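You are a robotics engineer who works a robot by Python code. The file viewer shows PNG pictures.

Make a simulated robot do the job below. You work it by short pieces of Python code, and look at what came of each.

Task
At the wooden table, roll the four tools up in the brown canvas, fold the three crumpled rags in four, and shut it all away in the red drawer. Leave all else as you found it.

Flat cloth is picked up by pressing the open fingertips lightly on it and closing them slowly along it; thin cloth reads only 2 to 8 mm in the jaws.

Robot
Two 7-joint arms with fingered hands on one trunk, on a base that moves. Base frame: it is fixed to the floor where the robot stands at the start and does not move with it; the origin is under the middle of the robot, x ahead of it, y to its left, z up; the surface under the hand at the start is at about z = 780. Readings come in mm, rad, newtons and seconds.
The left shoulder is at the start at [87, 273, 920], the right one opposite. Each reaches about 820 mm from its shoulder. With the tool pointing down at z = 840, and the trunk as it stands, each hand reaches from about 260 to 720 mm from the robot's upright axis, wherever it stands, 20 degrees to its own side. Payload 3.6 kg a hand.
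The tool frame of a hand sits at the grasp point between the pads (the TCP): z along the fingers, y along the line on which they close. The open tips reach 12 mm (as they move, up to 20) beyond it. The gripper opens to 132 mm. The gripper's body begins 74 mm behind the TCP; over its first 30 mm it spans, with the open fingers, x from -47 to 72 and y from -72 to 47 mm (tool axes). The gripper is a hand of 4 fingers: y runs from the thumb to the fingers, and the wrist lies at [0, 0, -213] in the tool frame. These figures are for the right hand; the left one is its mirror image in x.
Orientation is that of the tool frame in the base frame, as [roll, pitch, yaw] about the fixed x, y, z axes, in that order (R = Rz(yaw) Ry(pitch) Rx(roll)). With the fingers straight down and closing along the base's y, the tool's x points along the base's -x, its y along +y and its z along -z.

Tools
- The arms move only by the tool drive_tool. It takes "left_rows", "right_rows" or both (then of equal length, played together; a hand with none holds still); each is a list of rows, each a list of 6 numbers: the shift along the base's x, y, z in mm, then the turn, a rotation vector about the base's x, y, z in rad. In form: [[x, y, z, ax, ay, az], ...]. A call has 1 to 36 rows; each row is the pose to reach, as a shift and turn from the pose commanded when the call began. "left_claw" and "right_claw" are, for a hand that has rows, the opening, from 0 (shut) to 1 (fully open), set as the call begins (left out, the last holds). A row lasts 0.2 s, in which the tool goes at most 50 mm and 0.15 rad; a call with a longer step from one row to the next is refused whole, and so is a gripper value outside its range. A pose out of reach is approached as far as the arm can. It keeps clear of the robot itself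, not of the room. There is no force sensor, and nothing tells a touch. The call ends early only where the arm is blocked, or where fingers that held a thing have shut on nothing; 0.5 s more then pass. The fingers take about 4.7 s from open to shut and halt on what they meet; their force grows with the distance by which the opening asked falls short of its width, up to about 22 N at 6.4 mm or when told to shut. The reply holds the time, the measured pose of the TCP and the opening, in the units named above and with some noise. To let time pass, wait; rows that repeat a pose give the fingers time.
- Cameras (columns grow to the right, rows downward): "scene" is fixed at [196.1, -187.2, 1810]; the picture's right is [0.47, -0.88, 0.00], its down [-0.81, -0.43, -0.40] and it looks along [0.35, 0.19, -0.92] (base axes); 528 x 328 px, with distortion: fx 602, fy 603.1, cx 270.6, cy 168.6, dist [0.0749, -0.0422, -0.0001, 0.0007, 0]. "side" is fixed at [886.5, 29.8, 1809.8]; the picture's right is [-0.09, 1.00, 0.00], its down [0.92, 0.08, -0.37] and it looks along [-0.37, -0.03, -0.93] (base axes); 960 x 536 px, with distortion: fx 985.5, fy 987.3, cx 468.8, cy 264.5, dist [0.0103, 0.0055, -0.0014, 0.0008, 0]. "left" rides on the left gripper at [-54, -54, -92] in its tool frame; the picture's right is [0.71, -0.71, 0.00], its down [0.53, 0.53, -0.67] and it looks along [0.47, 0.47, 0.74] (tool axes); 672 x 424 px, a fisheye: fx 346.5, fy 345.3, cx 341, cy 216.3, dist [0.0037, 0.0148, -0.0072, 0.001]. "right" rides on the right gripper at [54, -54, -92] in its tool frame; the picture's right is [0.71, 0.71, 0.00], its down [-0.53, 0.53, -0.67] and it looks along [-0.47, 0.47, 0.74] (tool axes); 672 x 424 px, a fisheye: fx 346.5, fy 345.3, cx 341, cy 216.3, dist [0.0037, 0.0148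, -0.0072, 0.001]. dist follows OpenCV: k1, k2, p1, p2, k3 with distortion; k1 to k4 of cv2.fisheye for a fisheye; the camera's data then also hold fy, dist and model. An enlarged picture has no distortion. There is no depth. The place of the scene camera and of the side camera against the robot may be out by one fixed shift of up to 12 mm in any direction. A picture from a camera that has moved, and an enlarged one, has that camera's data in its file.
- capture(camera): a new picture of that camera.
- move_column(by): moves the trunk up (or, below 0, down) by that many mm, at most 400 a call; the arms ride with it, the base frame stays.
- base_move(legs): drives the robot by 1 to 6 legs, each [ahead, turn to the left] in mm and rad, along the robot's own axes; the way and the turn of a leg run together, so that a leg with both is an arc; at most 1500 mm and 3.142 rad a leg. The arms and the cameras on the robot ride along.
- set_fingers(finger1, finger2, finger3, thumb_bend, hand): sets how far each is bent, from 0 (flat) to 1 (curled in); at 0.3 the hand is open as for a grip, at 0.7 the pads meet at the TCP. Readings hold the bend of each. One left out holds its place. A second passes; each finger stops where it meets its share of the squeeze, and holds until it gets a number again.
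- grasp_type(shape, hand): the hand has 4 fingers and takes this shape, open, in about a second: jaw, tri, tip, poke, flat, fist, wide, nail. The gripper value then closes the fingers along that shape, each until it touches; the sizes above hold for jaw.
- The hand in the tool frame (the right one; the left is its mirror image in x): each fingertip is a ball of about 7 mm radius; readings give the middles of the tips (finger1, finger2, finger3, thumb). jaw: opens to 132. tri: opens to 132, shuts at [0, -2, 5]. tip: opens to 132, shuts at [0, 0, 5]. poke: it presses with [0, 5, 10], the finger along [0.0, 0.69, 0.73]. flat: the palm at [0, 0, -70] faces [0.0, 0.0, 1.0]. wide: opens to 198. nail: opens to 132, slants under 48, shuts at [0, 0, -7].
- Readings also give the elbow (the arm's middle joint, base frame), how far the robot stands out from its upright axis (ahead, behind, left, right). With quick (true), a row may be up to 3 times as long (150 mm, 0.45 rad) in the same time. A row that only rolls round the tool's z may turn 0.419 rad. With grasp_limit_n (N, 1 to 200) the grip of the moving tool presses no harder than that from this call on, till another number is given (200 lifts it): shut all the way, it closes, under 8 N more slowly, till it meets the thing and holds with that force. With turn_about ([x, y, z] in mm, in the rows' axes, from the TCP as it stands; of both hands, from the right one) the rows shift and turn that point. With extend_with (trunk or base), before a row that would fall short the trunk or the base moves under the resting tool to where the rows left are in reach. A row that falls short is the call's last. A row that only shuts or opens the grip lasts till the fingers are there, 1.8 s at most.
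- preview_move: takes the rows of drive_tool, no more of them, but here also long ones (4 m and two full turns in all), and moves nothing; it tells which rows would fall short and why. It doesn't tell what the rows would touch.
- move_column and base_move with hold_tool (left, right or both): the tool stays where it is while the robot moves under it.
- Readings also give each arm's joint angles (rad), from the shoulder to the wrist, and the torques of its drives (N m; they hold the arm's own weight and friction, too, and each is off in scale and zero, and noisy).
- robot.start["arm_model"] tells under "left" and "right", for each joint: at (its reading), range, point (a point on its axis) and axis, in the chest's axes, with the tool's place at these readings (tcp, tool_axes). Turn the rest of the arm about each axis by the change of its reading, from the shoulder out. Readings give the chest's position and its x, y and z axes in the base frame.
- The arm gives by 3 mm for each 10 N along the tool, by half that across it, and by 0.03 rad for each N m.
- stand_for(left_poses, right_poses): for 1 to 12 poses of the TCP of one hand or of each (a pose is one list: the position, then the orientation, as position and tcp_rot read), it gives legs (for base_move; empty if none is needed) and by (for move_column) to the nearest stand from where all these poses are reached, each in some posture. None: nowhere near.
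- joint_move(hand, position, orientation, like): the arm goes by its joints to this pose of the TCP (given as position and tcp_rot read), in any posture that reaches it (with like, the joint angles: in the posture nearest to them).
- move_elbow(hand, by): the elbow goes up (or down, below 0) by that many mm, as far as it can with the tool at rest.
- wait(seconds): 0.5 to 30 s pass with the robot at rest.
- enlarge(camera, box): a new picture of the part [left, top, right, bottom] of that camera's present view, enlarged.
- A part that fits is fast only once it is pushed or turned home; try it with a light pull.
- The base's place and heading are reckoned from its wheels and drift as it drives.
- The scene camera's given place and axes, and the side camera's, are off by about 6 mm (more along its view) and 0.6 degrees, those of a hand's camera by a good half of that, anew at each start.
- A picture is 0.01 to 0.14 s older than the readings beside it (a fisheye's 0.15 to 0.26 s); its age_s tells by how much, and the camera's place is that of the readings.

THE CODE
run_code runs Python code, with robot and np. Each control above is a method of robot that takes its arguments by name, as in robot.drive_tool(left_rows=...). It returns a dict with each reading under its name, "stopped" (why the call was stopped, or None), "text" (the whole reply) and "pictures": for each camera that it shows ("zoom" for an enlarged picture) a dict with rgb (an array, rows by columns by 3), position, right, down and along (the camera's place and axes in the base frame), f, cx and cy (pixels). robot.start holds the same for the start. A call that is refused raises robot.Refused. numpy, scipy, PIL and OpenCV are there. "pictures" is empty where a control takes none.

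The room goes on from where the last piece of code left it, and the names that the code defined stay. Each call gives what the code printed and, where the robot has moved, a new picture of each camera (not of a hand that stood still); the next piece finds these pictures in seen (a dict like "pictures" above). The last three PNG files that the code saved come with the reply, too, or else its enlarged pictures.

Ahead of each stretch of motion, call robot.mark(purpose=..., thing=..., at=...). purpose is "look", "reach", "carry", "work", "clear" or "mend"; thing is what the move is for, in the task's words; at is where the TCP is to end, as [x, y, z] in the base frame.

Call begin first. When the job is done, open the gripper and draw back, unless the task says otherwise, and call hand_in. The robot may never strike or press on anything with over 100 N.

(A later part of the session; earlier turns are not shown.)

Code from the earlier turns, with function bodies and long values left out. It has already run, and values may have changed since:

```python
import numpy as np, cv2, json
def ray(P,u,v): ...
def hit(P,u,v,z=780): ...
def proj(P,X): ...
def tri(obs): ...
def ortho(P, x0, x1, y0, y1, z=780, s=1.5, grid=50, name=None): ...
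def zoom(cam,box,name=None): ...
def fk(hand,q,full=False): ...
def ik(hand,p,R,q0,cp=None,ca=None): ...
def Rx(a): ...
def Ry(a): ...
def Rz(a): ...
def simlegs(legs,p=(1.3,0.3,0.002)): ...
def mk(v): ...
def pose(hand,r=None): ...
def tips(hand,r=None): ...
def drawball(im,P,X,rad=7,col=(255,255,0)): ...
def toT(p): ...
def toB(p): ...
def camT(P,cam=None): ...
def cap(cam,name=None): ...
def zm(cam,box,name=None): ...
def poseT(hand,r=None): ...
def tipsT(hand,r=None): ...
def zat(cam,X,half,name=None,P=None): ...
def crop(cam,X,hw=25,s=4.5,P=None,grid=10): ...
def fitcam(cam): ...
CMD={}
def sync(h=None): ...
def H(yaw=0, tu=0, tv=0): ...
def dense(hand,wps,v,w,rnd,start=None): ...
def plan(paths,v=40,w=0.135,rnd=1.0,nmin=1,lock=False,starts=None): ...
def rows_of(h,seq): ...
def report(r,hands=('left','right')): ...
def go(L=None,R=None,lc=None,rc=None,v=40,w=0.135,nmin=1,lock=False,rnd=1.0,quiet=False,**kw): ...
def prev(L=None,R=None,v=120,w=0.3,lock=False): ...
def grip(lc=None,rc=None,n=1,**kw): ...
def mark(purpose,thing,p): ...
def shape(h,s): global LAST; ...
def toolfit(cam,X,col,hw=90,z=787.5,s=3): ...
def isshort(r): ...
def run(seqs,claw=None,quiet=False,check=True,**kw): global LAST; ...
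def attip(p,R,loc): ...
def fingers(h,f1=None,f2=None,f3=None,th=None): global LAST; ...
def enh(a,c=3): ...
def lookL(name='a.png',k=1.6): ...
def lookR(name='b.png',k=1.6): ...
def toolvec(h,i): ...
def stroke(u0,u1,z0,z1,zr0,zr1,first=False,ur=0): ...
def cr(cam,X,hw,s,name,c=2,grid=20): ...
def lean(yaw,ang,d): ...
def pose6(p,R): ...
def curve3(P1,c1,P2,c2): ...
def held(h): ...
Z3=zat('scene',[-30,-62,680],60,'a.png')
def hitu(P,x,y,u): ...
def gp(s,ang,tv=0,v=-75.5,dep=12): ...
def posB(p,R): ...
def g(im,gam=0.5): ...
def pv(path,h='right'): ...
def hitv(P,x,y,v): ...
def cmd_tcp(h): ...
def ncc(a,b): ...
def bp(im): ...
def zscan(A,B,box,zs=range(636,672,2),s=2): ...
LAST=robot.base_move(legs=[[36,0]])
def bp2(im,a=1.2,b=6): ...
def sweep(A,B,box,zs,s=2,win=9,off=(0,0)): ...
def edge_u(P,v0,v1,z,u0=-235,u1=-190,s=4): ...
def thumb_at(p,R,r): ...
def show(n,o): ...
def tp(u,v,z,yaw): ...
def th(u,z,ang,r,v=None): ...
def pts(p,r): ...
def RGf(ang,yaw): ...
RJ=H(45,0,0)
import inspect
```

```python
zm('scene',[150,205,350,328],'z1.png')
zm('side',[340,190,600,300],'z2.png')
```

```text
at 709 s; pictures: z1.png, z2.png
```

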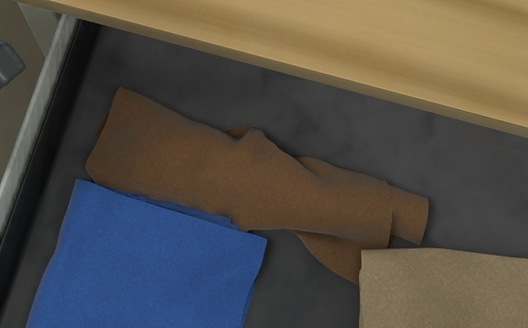

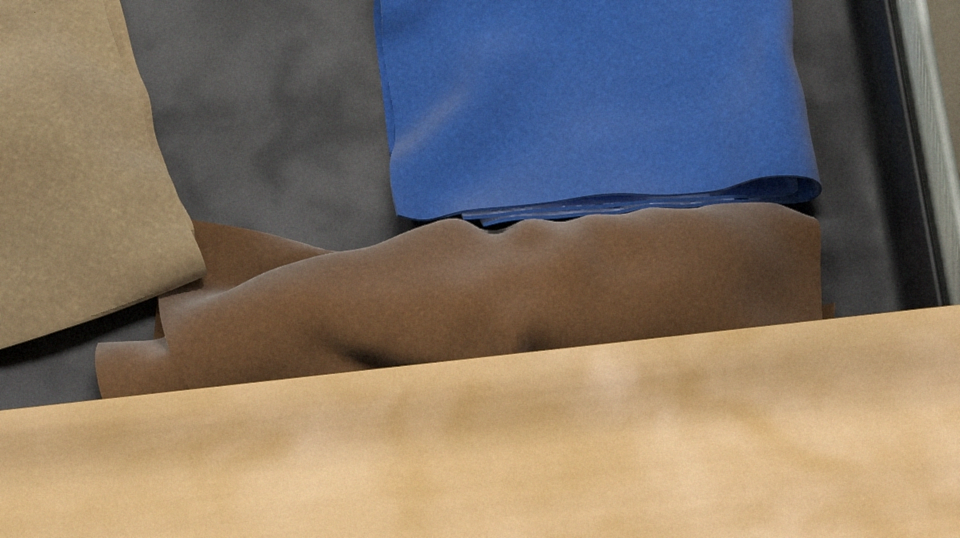

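```python
def pushpose(ubar,ang,gap=0,v=-66):
    # front pair of shut tips touches the bar (centre ubar,z 701.7) from the robot's side
    R=H(45,ang,0)
    tips=np.array([[7,0,5],[0,7,5],[-7,0,5],[0,-7,5]],float)
    w=tips@R.T
    f=w[np.argsort(-w[:,0])[:2]].mean(0)
    return (np.array([ubar-13-gap,v,700.0])-f,R)
for ub,a in((-287,3),(-287,5),(-200,14),(-100,27),(-14.5,35)):
    p,R=pushpose(ub,a); print(ub,a,p.round(1),(p-213*R[:,2]).round(1))
p0,R0=pushpose(-287,3,gap=12)
path=[(np.array([-280,-90,790.]),H(45,2,0)),(p0+[0,0,45],R0),(p0,R0)]
print(pv(path))
path2=path+[pushpose(-287,4),pushpose(-200,14),pushpose(-100,27),pushpose(-10,35)]
print(pv(path2))
print(LAST['text'][-1800:])
```

```text
-287 3 [-305.2  -66.   704.7] [-316.4  -66.   917.4]
-287 5 [-305.4  -66.   704.5] [-323.9  -66.   916.7]
-200 14 [-219.   -66.   703.7] [-270.5  -66.   910.3]
-100 27 [-119.7  -66.   702.2] [-216.4  -66.   892. ]
-14.5 35 [-34.4 -66.  701.3] [-156.6  -66.   875.7]
['every row is in reach']
['every row is in reach']
time_s: 709.0
left_position: [305.3, 143.3, 890.1]
left_tcp_rot: [-3.014, 0.054, 2.92]
left_finger_gap: 61.2
left_shape: fingers
left_bend: [0.28, 0.56, 0.28, 0.66]
left_fingertips: [[-75.2, 1.2, 4.5], [0.1, 29.9, 5.5], [74.7, 0.1, 4.2], [0.2, -13.2, 5.4]]
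left_joint angles: [2.4, 1.51, -1.74, 1.986, -0.927, 1.518, -1.103]
left_joint torques: [7.67, -1.89, 5.0, -2.56, 0.07, -0.22, 0.0]
left_elbow: [62.9, 336.9, 1071.9]
right_position: [330.7, -270.6, 799.6]
right_tcp_rot: [-3.117, 0.025, -2.15]
right_finger_gap: 24.0
right_shape: jaw
right_bend: [0.63, 0.63, 0.63, 0.62]
right_fingertips: [[19.1, -0.3, 6.2], [-0.3, 19.3, 5.1], [-18.7, 0.3, 5.1], [0.1, -18.3, 4.9]]
right_joint angles: [2.173, 1.082, -1.485, 2.276, 1.974, -1.367, -0.749]
right_joint torques: [11.29, 2.79, 2.9, -2.65, 0.08, 0.1, 0.08]
right_elbow: [362.9, -555.0, 1060.0]
right joints allow a turn about the tool's z of: [4.189, -2.269]
trunk travel left (down, up): [-171.0, 504.0]
robot x, y, heading: [-45.6, -214.8, 0.215]
stands out: [490.0, 260.0, 590.0, 490.0]
chest position: [3.2, -200.9, 894.2]
chest axes: [[0.9529, 0.2067, -0.222], [-0.2119, 0.9773, 0.0002], [0.217, 0.0469, 0.975]]
at 709 s; pictures: scene, side
```

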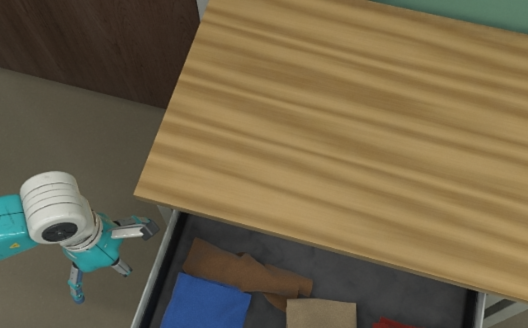

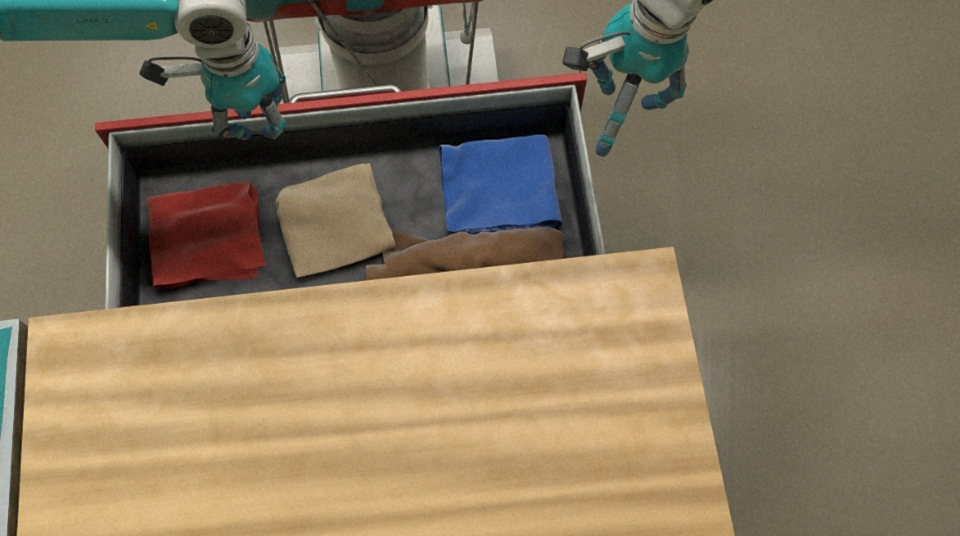

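```python
mark('reach','the red drawer',p0)
r=go(R=path,rc=0,v=35)
print(poseT('right')[0]); print(tipsT('right'))
lookR('r.png')
```

```text
right t=710.9 pos [-317.3  -66.4  703.8] err [-0.1 -0.4 -0.9] rot err [0.2 0.3 0.1] gap 0.0 jaw q [2.222, 0.517, -1.59, 2.421, 1.677, -1.108, -0.037]
[-317.29  -66.4   703.8 ]
[[-321.72  -71.48  695.86]
 [-323.35  -60.59  697.02]
 [-312.48  -61.71  697.84]
 [-311.45  -71.68  698.76]]
at 711 s; pictures: scene, right, side, r.png
```

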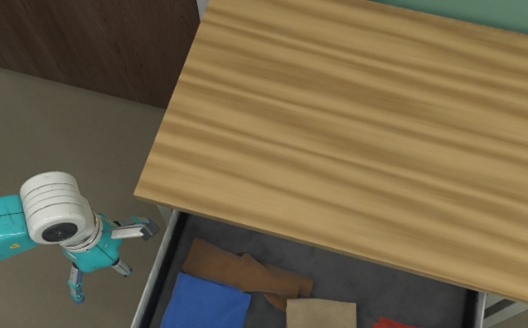

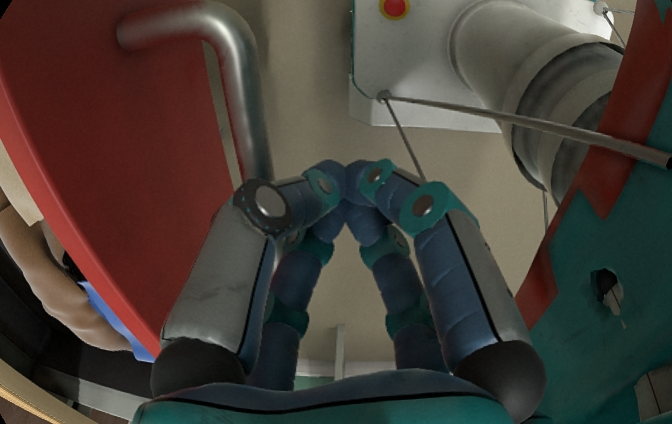

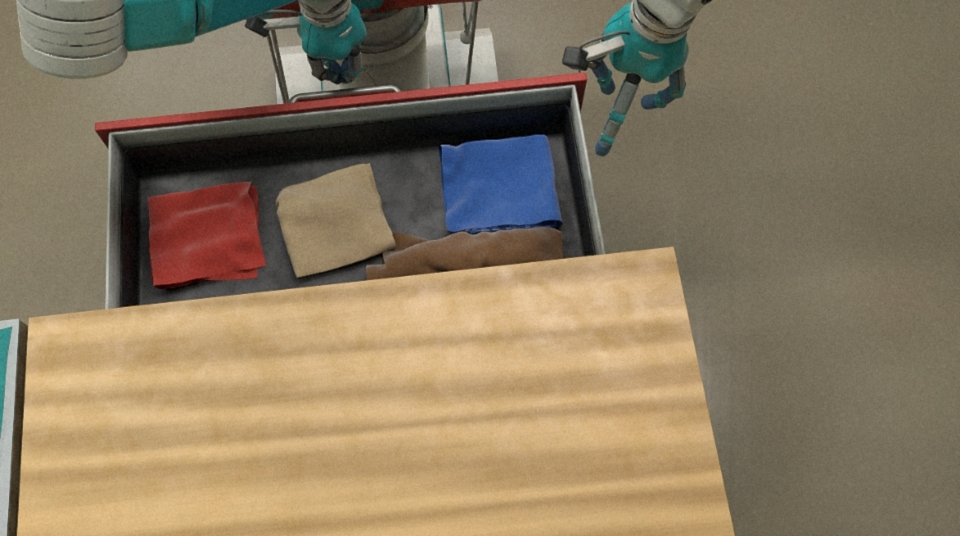

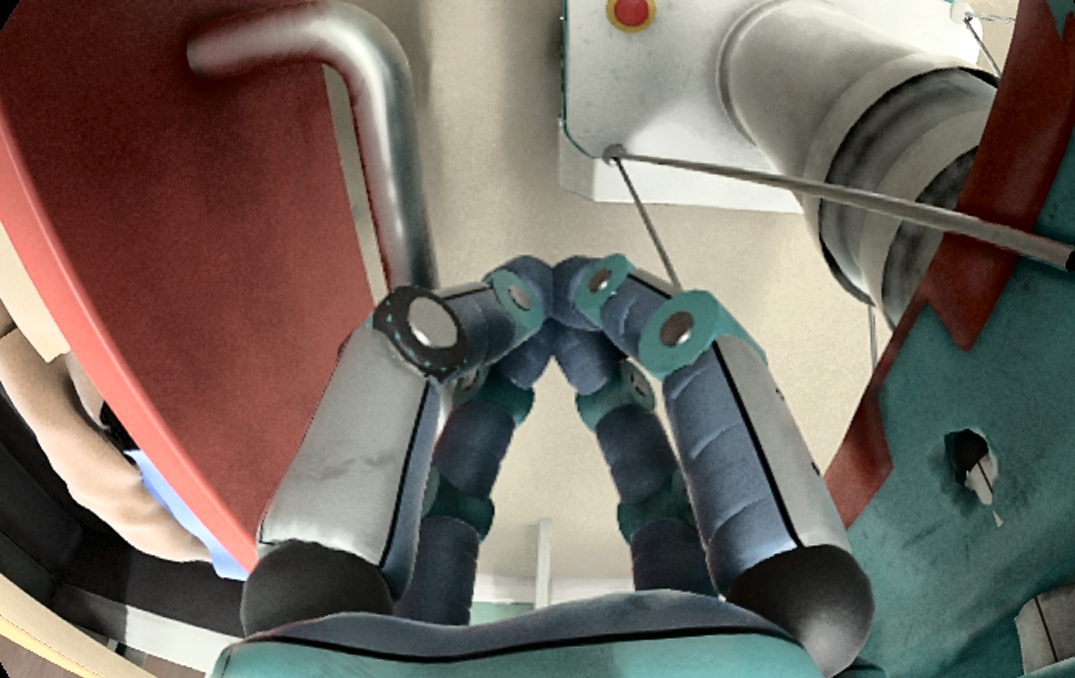

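```python
pe=pushpose(-14.5,35)
mark('work','the red drawer',pe[0])
pa=pushpose(-283,4); pb=pushpose(-200,14); pc=pushpose(-100,27); pd=pushpose(-60,32)
r=go(R=[(pa[0],pa[1],6),(pb[0],pb[1],13),(pc[0],pc[1],13),(pd[0],pd[1],11)])
print(r['stopped']); print(tipsT('right')); print(r['right_joint torques'])
```

```text
right t=715.6 pos [-86.8 -65.1 699. ] err [-6.9  0.9 -2.6] rot err [-0.1  0.9  0.2] gap 0.0 jaw q [2.206, 0.593, -1.868, 2.077, 1.211, -1.145, -0.284]
None
[[-86.96 -68.6  692.1 ]
 [-87.91 -61.32 691.3 ]
 [-81.29 -61.8  696.34]
 [-81.31 -68.79 697.38]]
[16.96, 10.06, 2.59, -8.1, -2.94, -1.75, 0.09]
at 716 s; pictures: scene, right, side
```

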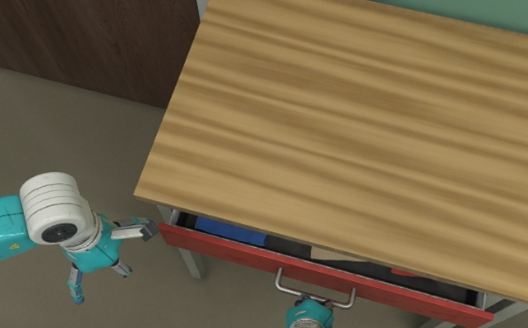

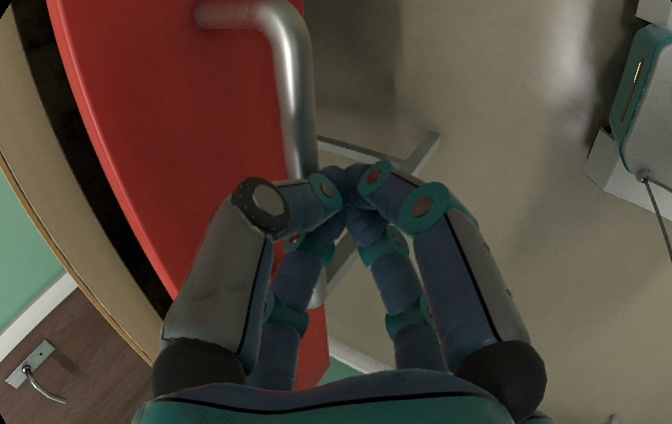

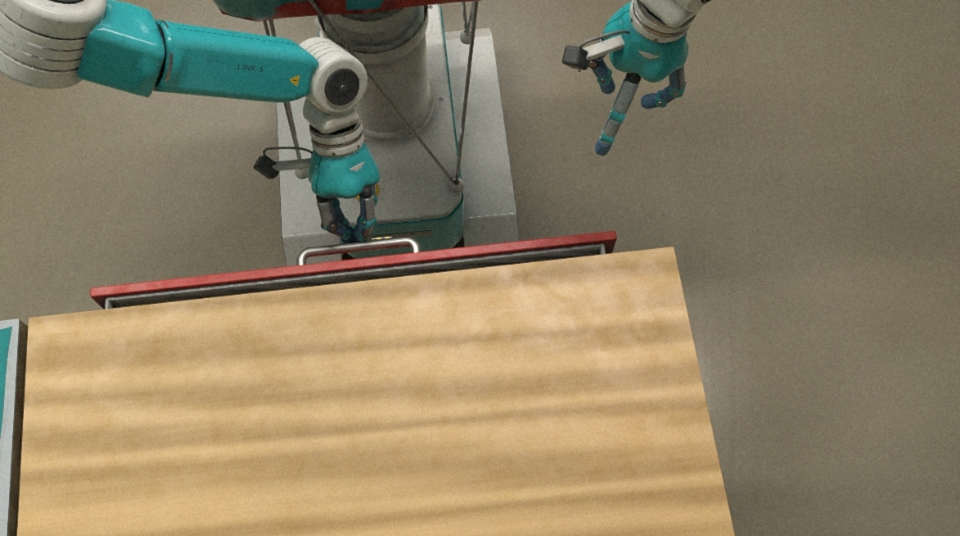

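```python
P=seen['scene']
for a,b in(((277,287),(287,258)),((350,308),(357,276))):
    print(hit(P,*a,701.7).round(1),hit(P,*b,701.7).round(1))
pf=pushpose(-14.5+8.5+4,35); pf=(pf[0]+[0,0,2],pf[1])
pg=pushpose(-22,35); pg=(pg[0]+[0,0,2],pg[1])
mark('work','the red drawer',pf[0])
r=go(R=[(pg[0],pg[1],9),(pf[0],pf[1],5)])
print(r['stopped']); print(tipsT('right')); print(r['right_joint torques'])
```

```text
[418.  -81.8 701.7] [475.1 -72.9 701.7]
[ 447.1 -216.3  701.7] [ 506.4 -203.   701.7]
right t=717.7 pos [-30.2 -64.8 698.5] err [-8.3  1.2 -4.8] rot err [-0.1  1.3  0.2] gap 0.0 jaw q [2.166, 0.595, -1.89, 1.916, 1.182, -1.094, -0.414]
None
[[-30.08 -68.27 691.6 ]
 [-31.   -60.99 690.76]
 [-24.61 -61.45 696.1 ]
 [-24.67 -68.45 697.13]]
[18.72, 12.97, 3.01, -9.9, -3.51, -1.94, 0.07]
at 718 s; pictures: scene, right, side
```

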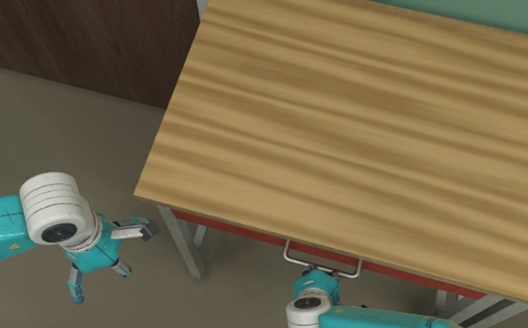

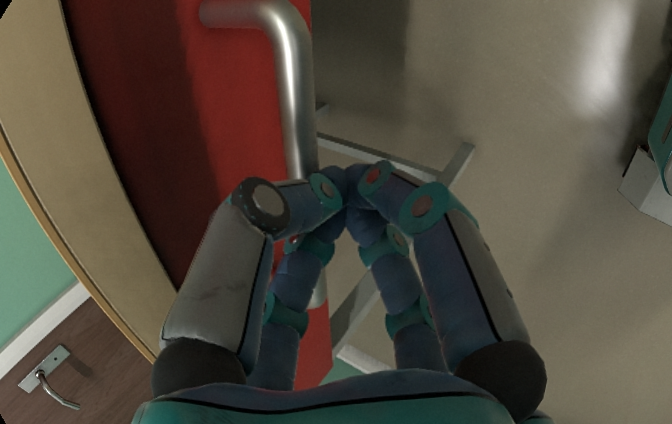

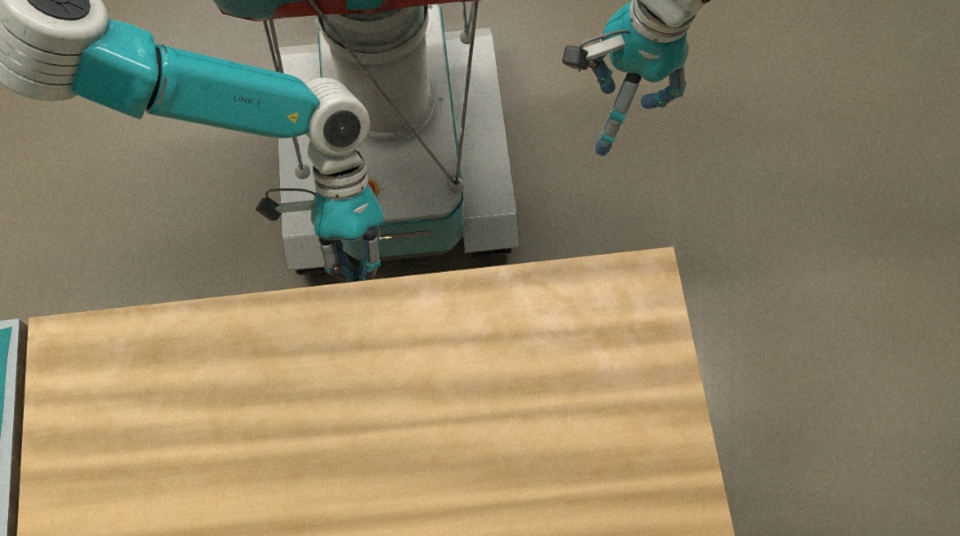

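```python
from PIL import Image
print({k:(v if k!='rgb' else v.shape) for k,v in Z3.items()})
P=seen['scene']
# box of Z3 in the scene picture
h,w=Z3['rgb'].shape[:2]
def ray(Pp,x,y):
    d=np.array(Pp['along'])+np.array(Pp['right'])*(x-Pp['cx'])/Pp['f']+np.array(Pp['down'])*(y-Pp['cy'])/Pp['f']
    return np.array(Pp['position'])+d*1200
c0=proj(P,ray(Z3,0,0)); c1=proj(P,ray(Z3,w,h)); print(c0,c1)
S0=robot.start['pictures']['scene']['rgb']; S1=P['rgb']
a=Image.fromarray(S0[225:300,265:385]).resize((960,600),Image.BICUBIC); b=Image.fromarray(S1[225:300,265:385]).resize((960,600),Image.BICUBIC)
im=Image.new('RGB',(960,1200)); im.paste(a,(0,0)); im.paste(b,(0,600)); im.save('cmp.png')
Image.fromarray(Z3['rgb']).save('z3.png')
```

```text
{'position': array([-301.73,  -50.75, 1794.96]), 'right': array([ 0.27, -0.96,  0.  ]), 'down': array([-0.88, -0.25, -0.4 ]), 'along': array([ 0.39,  0.11, -0.92]), 'f': 2653.4, 'cx': 69.0, 'cy': -326.3, 'age_s': 0.109, 'rgb': (328, 528, 3), 'cam': 'scene'}
[[ 91.69 456.16]] [[207.81 577.25]]
at 718 s; pictures: cmp.png, z3.png
```

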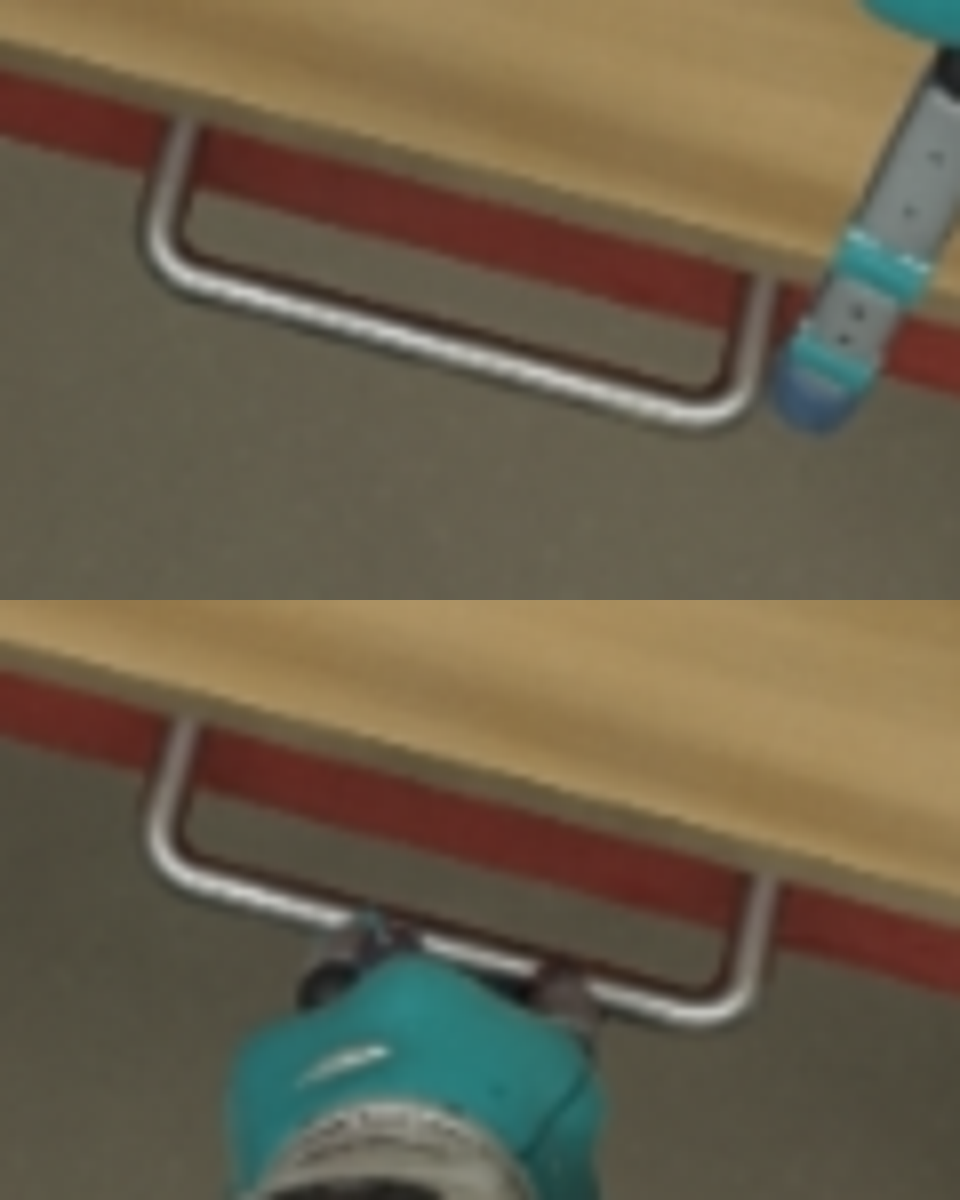

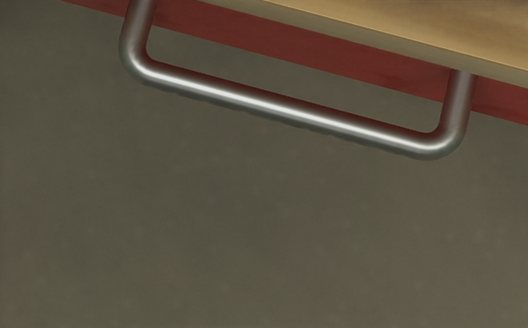

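```python
pr=np.array([-170,-200,880.])
path=[(np.array([-85,-70,725.]),H(45,30,0),18),(np.array([-135,-110,800.]),H(45,16,0),30),(pr,H(45,2,0),30)]
mark('clear','the red drawer',pr)
r=go(R=path,L=[CMD['left']] if False else [(cmd_tcp('left')[0],cmd_tcp('left')[1])],rc=132,lc=132)
print(r['stopped'],r['left_finger_gap'],r['right_finger_gap'],r['left_shape'],r['right_shape'])
```

```text
Traceback (most recent call last):
  File "code303", line 4, in <module>
    r=go(R=path,L=[CMD['left']] if False else [(cmd_tcp('left')[0],cmd_tcp('left')[1])],rc=132,lc=132)
  File "code12", line 78, in go
    return run(plan(paths,v,w,rnd,nmin,lock),{'left':lc,'right':rc},quiet,**kw)
               ~~~~^^^^^^^^^^^^^^^^^^^^^^^^^
  File "code12", line 39, in plan
    D={h:dense(h,wps,v,w,rnd,(starts or {}).get(h)) for h,wps in paths.items()}
         ~~~~~^^^^^^^^^^^^^^^^^^^^^^^^^^^^^^^^^^^^^
  File "code12", line 34, in dense
    d=max(np.linalg.norm(p-Ps[-1])/vv,Rot.from_matrix(R@Rs[-1].T).magnitude()/w,1e-3)
                                                      ~^~~~~~~~~
ValueError: matmul: Input operand 0 does not have enough dimensions (has 0, gufunc core with signature (n?,k),(k,m?)->(n?,m?) requires 1)
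at 718 s; pictures: scene, side
```

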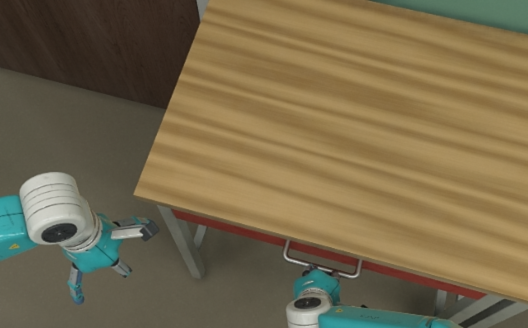

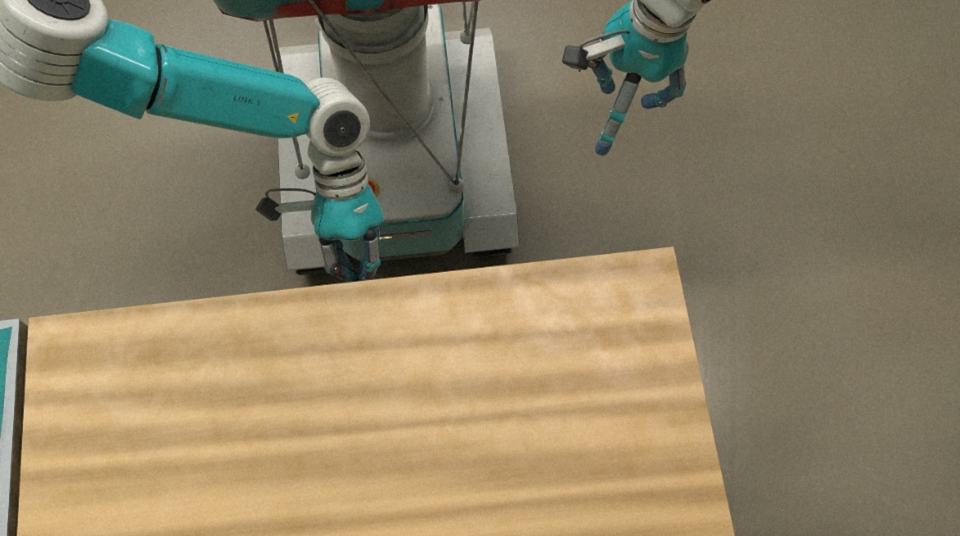

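```python
print(cmd_tcp('left'))
mark('clear','the red drawer',pr)
r=go(R=path,L=[(np.array([-140,250,890.]),H(-25,0,-8))],rc=132,lc=132)
print(r['stopped'],r['left_finger_gap'],r['right_finger_gap'],r['left_shape'],r['right_shape'])
```

```text
[-139.43  249.83  890.17]
left t=720.7 pos [-139.7  250.4  889.5] err [ 0.3  0.4 -0.5] rot err [0.1 0.3 0.3] gap 132.0 tip q [2.4, 1.51, -1.74, 1.986, -0.929, 1.517, -1.103]
right t=720.7 pos [-169.4 -200.2  879. ] err [ 0.6 -0.2 -1. ] rot err [-0.1 -0.1 -0.1] gap 131.8 jaw q [2.407, 1.229, -1.611, 2.107, 2.173, -1.477, -1.047]
None 132.0 131.8 tip jaw
at 721 s; pictures: scene, right, left, side
```

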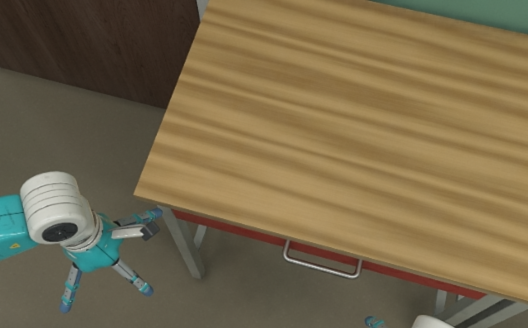

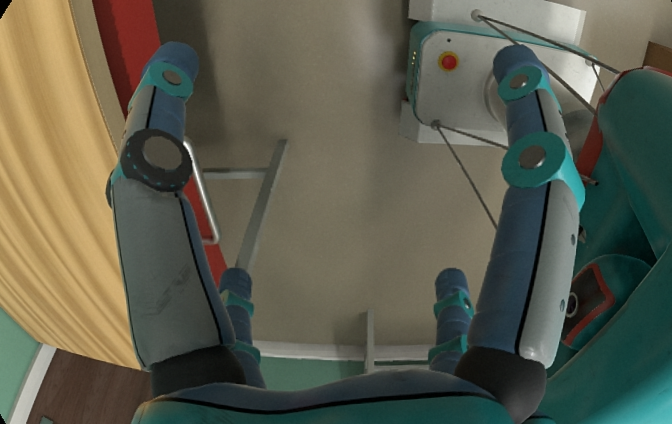

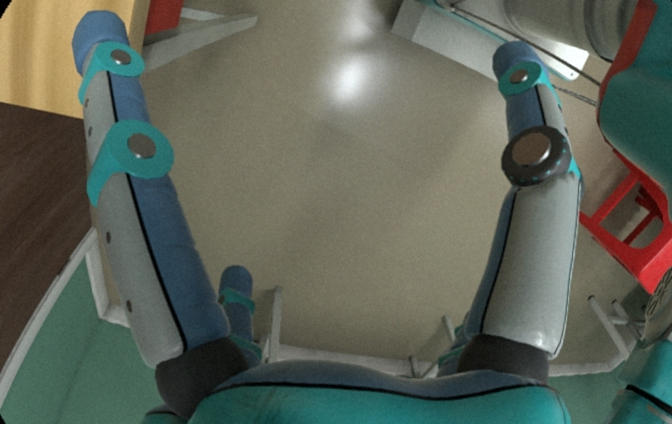

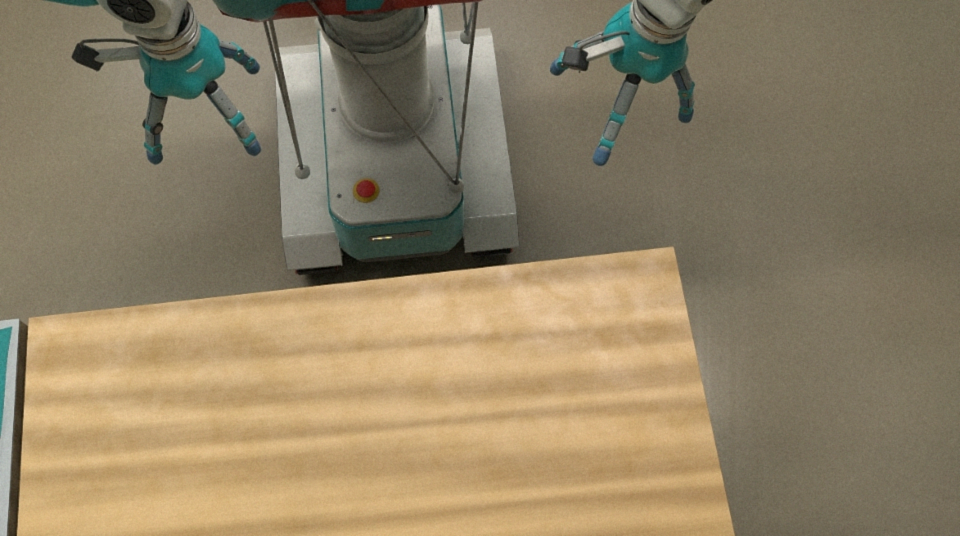

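```python
S1=seen['scene']['rgb']
im=Image.new('RGB',(1056,328+300)); im.paste(Image.fromarray(S0),(0,0)); im.paste(Image.fromarray(S1),(528,0))
im.paste(Image.fromarray(S0[225:300,265:397]).resize((528,300),Image.BICUBIC),(0,328)); im.paste(Image.fromarray(S1[225:300,265:397]).resize((528,300),Image.BICUBIC),(528,328)); im.save('cmp.png')
D0=robot.start['pictures']['side']['rgb']; D1=seen['side']['rgb']
im=Image.new('RGB',(960,1072)); im.paste(Image.fromarray(D0),(0,0)); im.paste(Image.fromarray(D1),(0,536)); im.save('cmp2.png')
```

```text
at 721 s; pictures: cmp.png, cmp2.png
```

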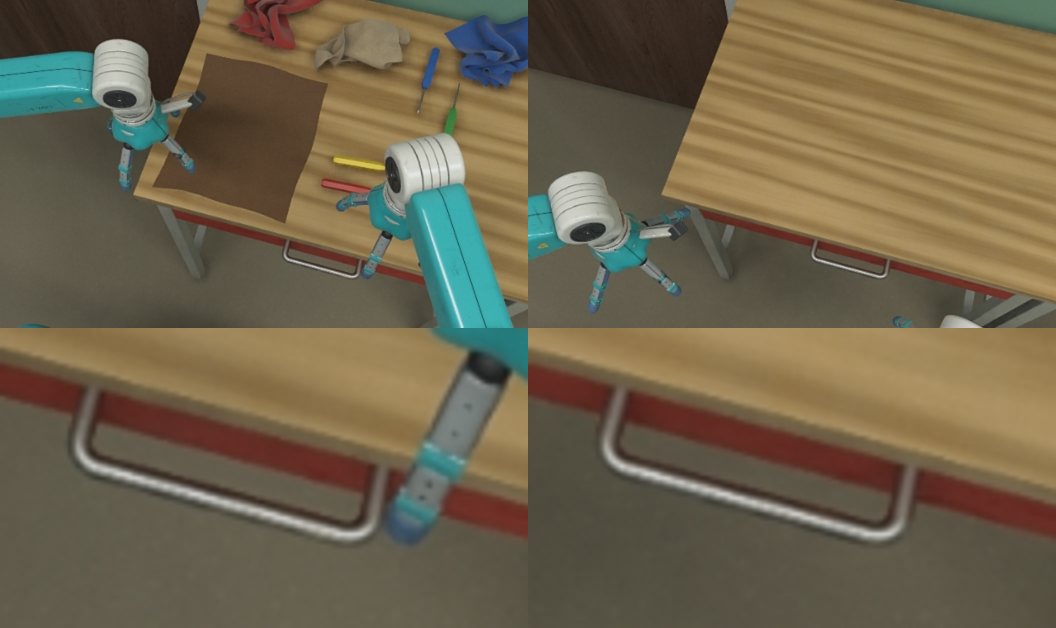

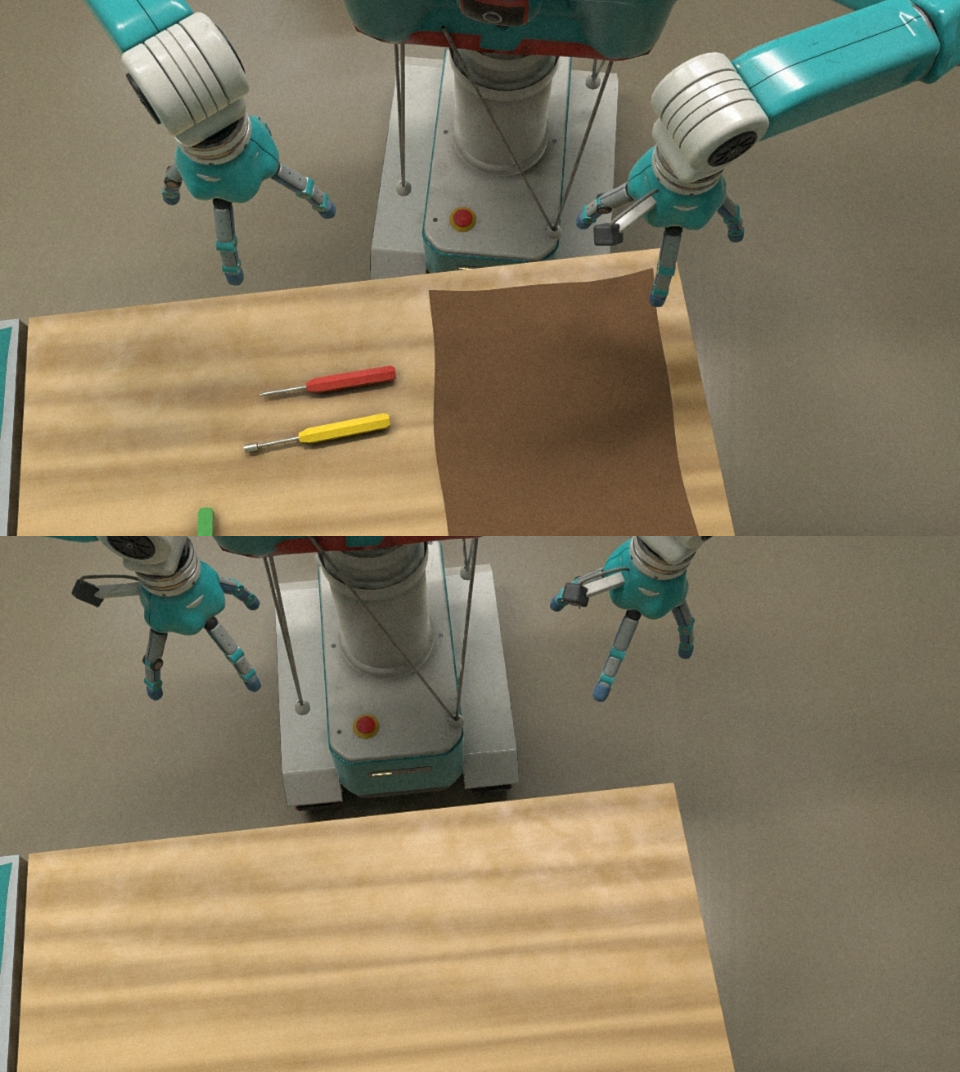

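Request:
hand_in()

```text
Handed in.
```

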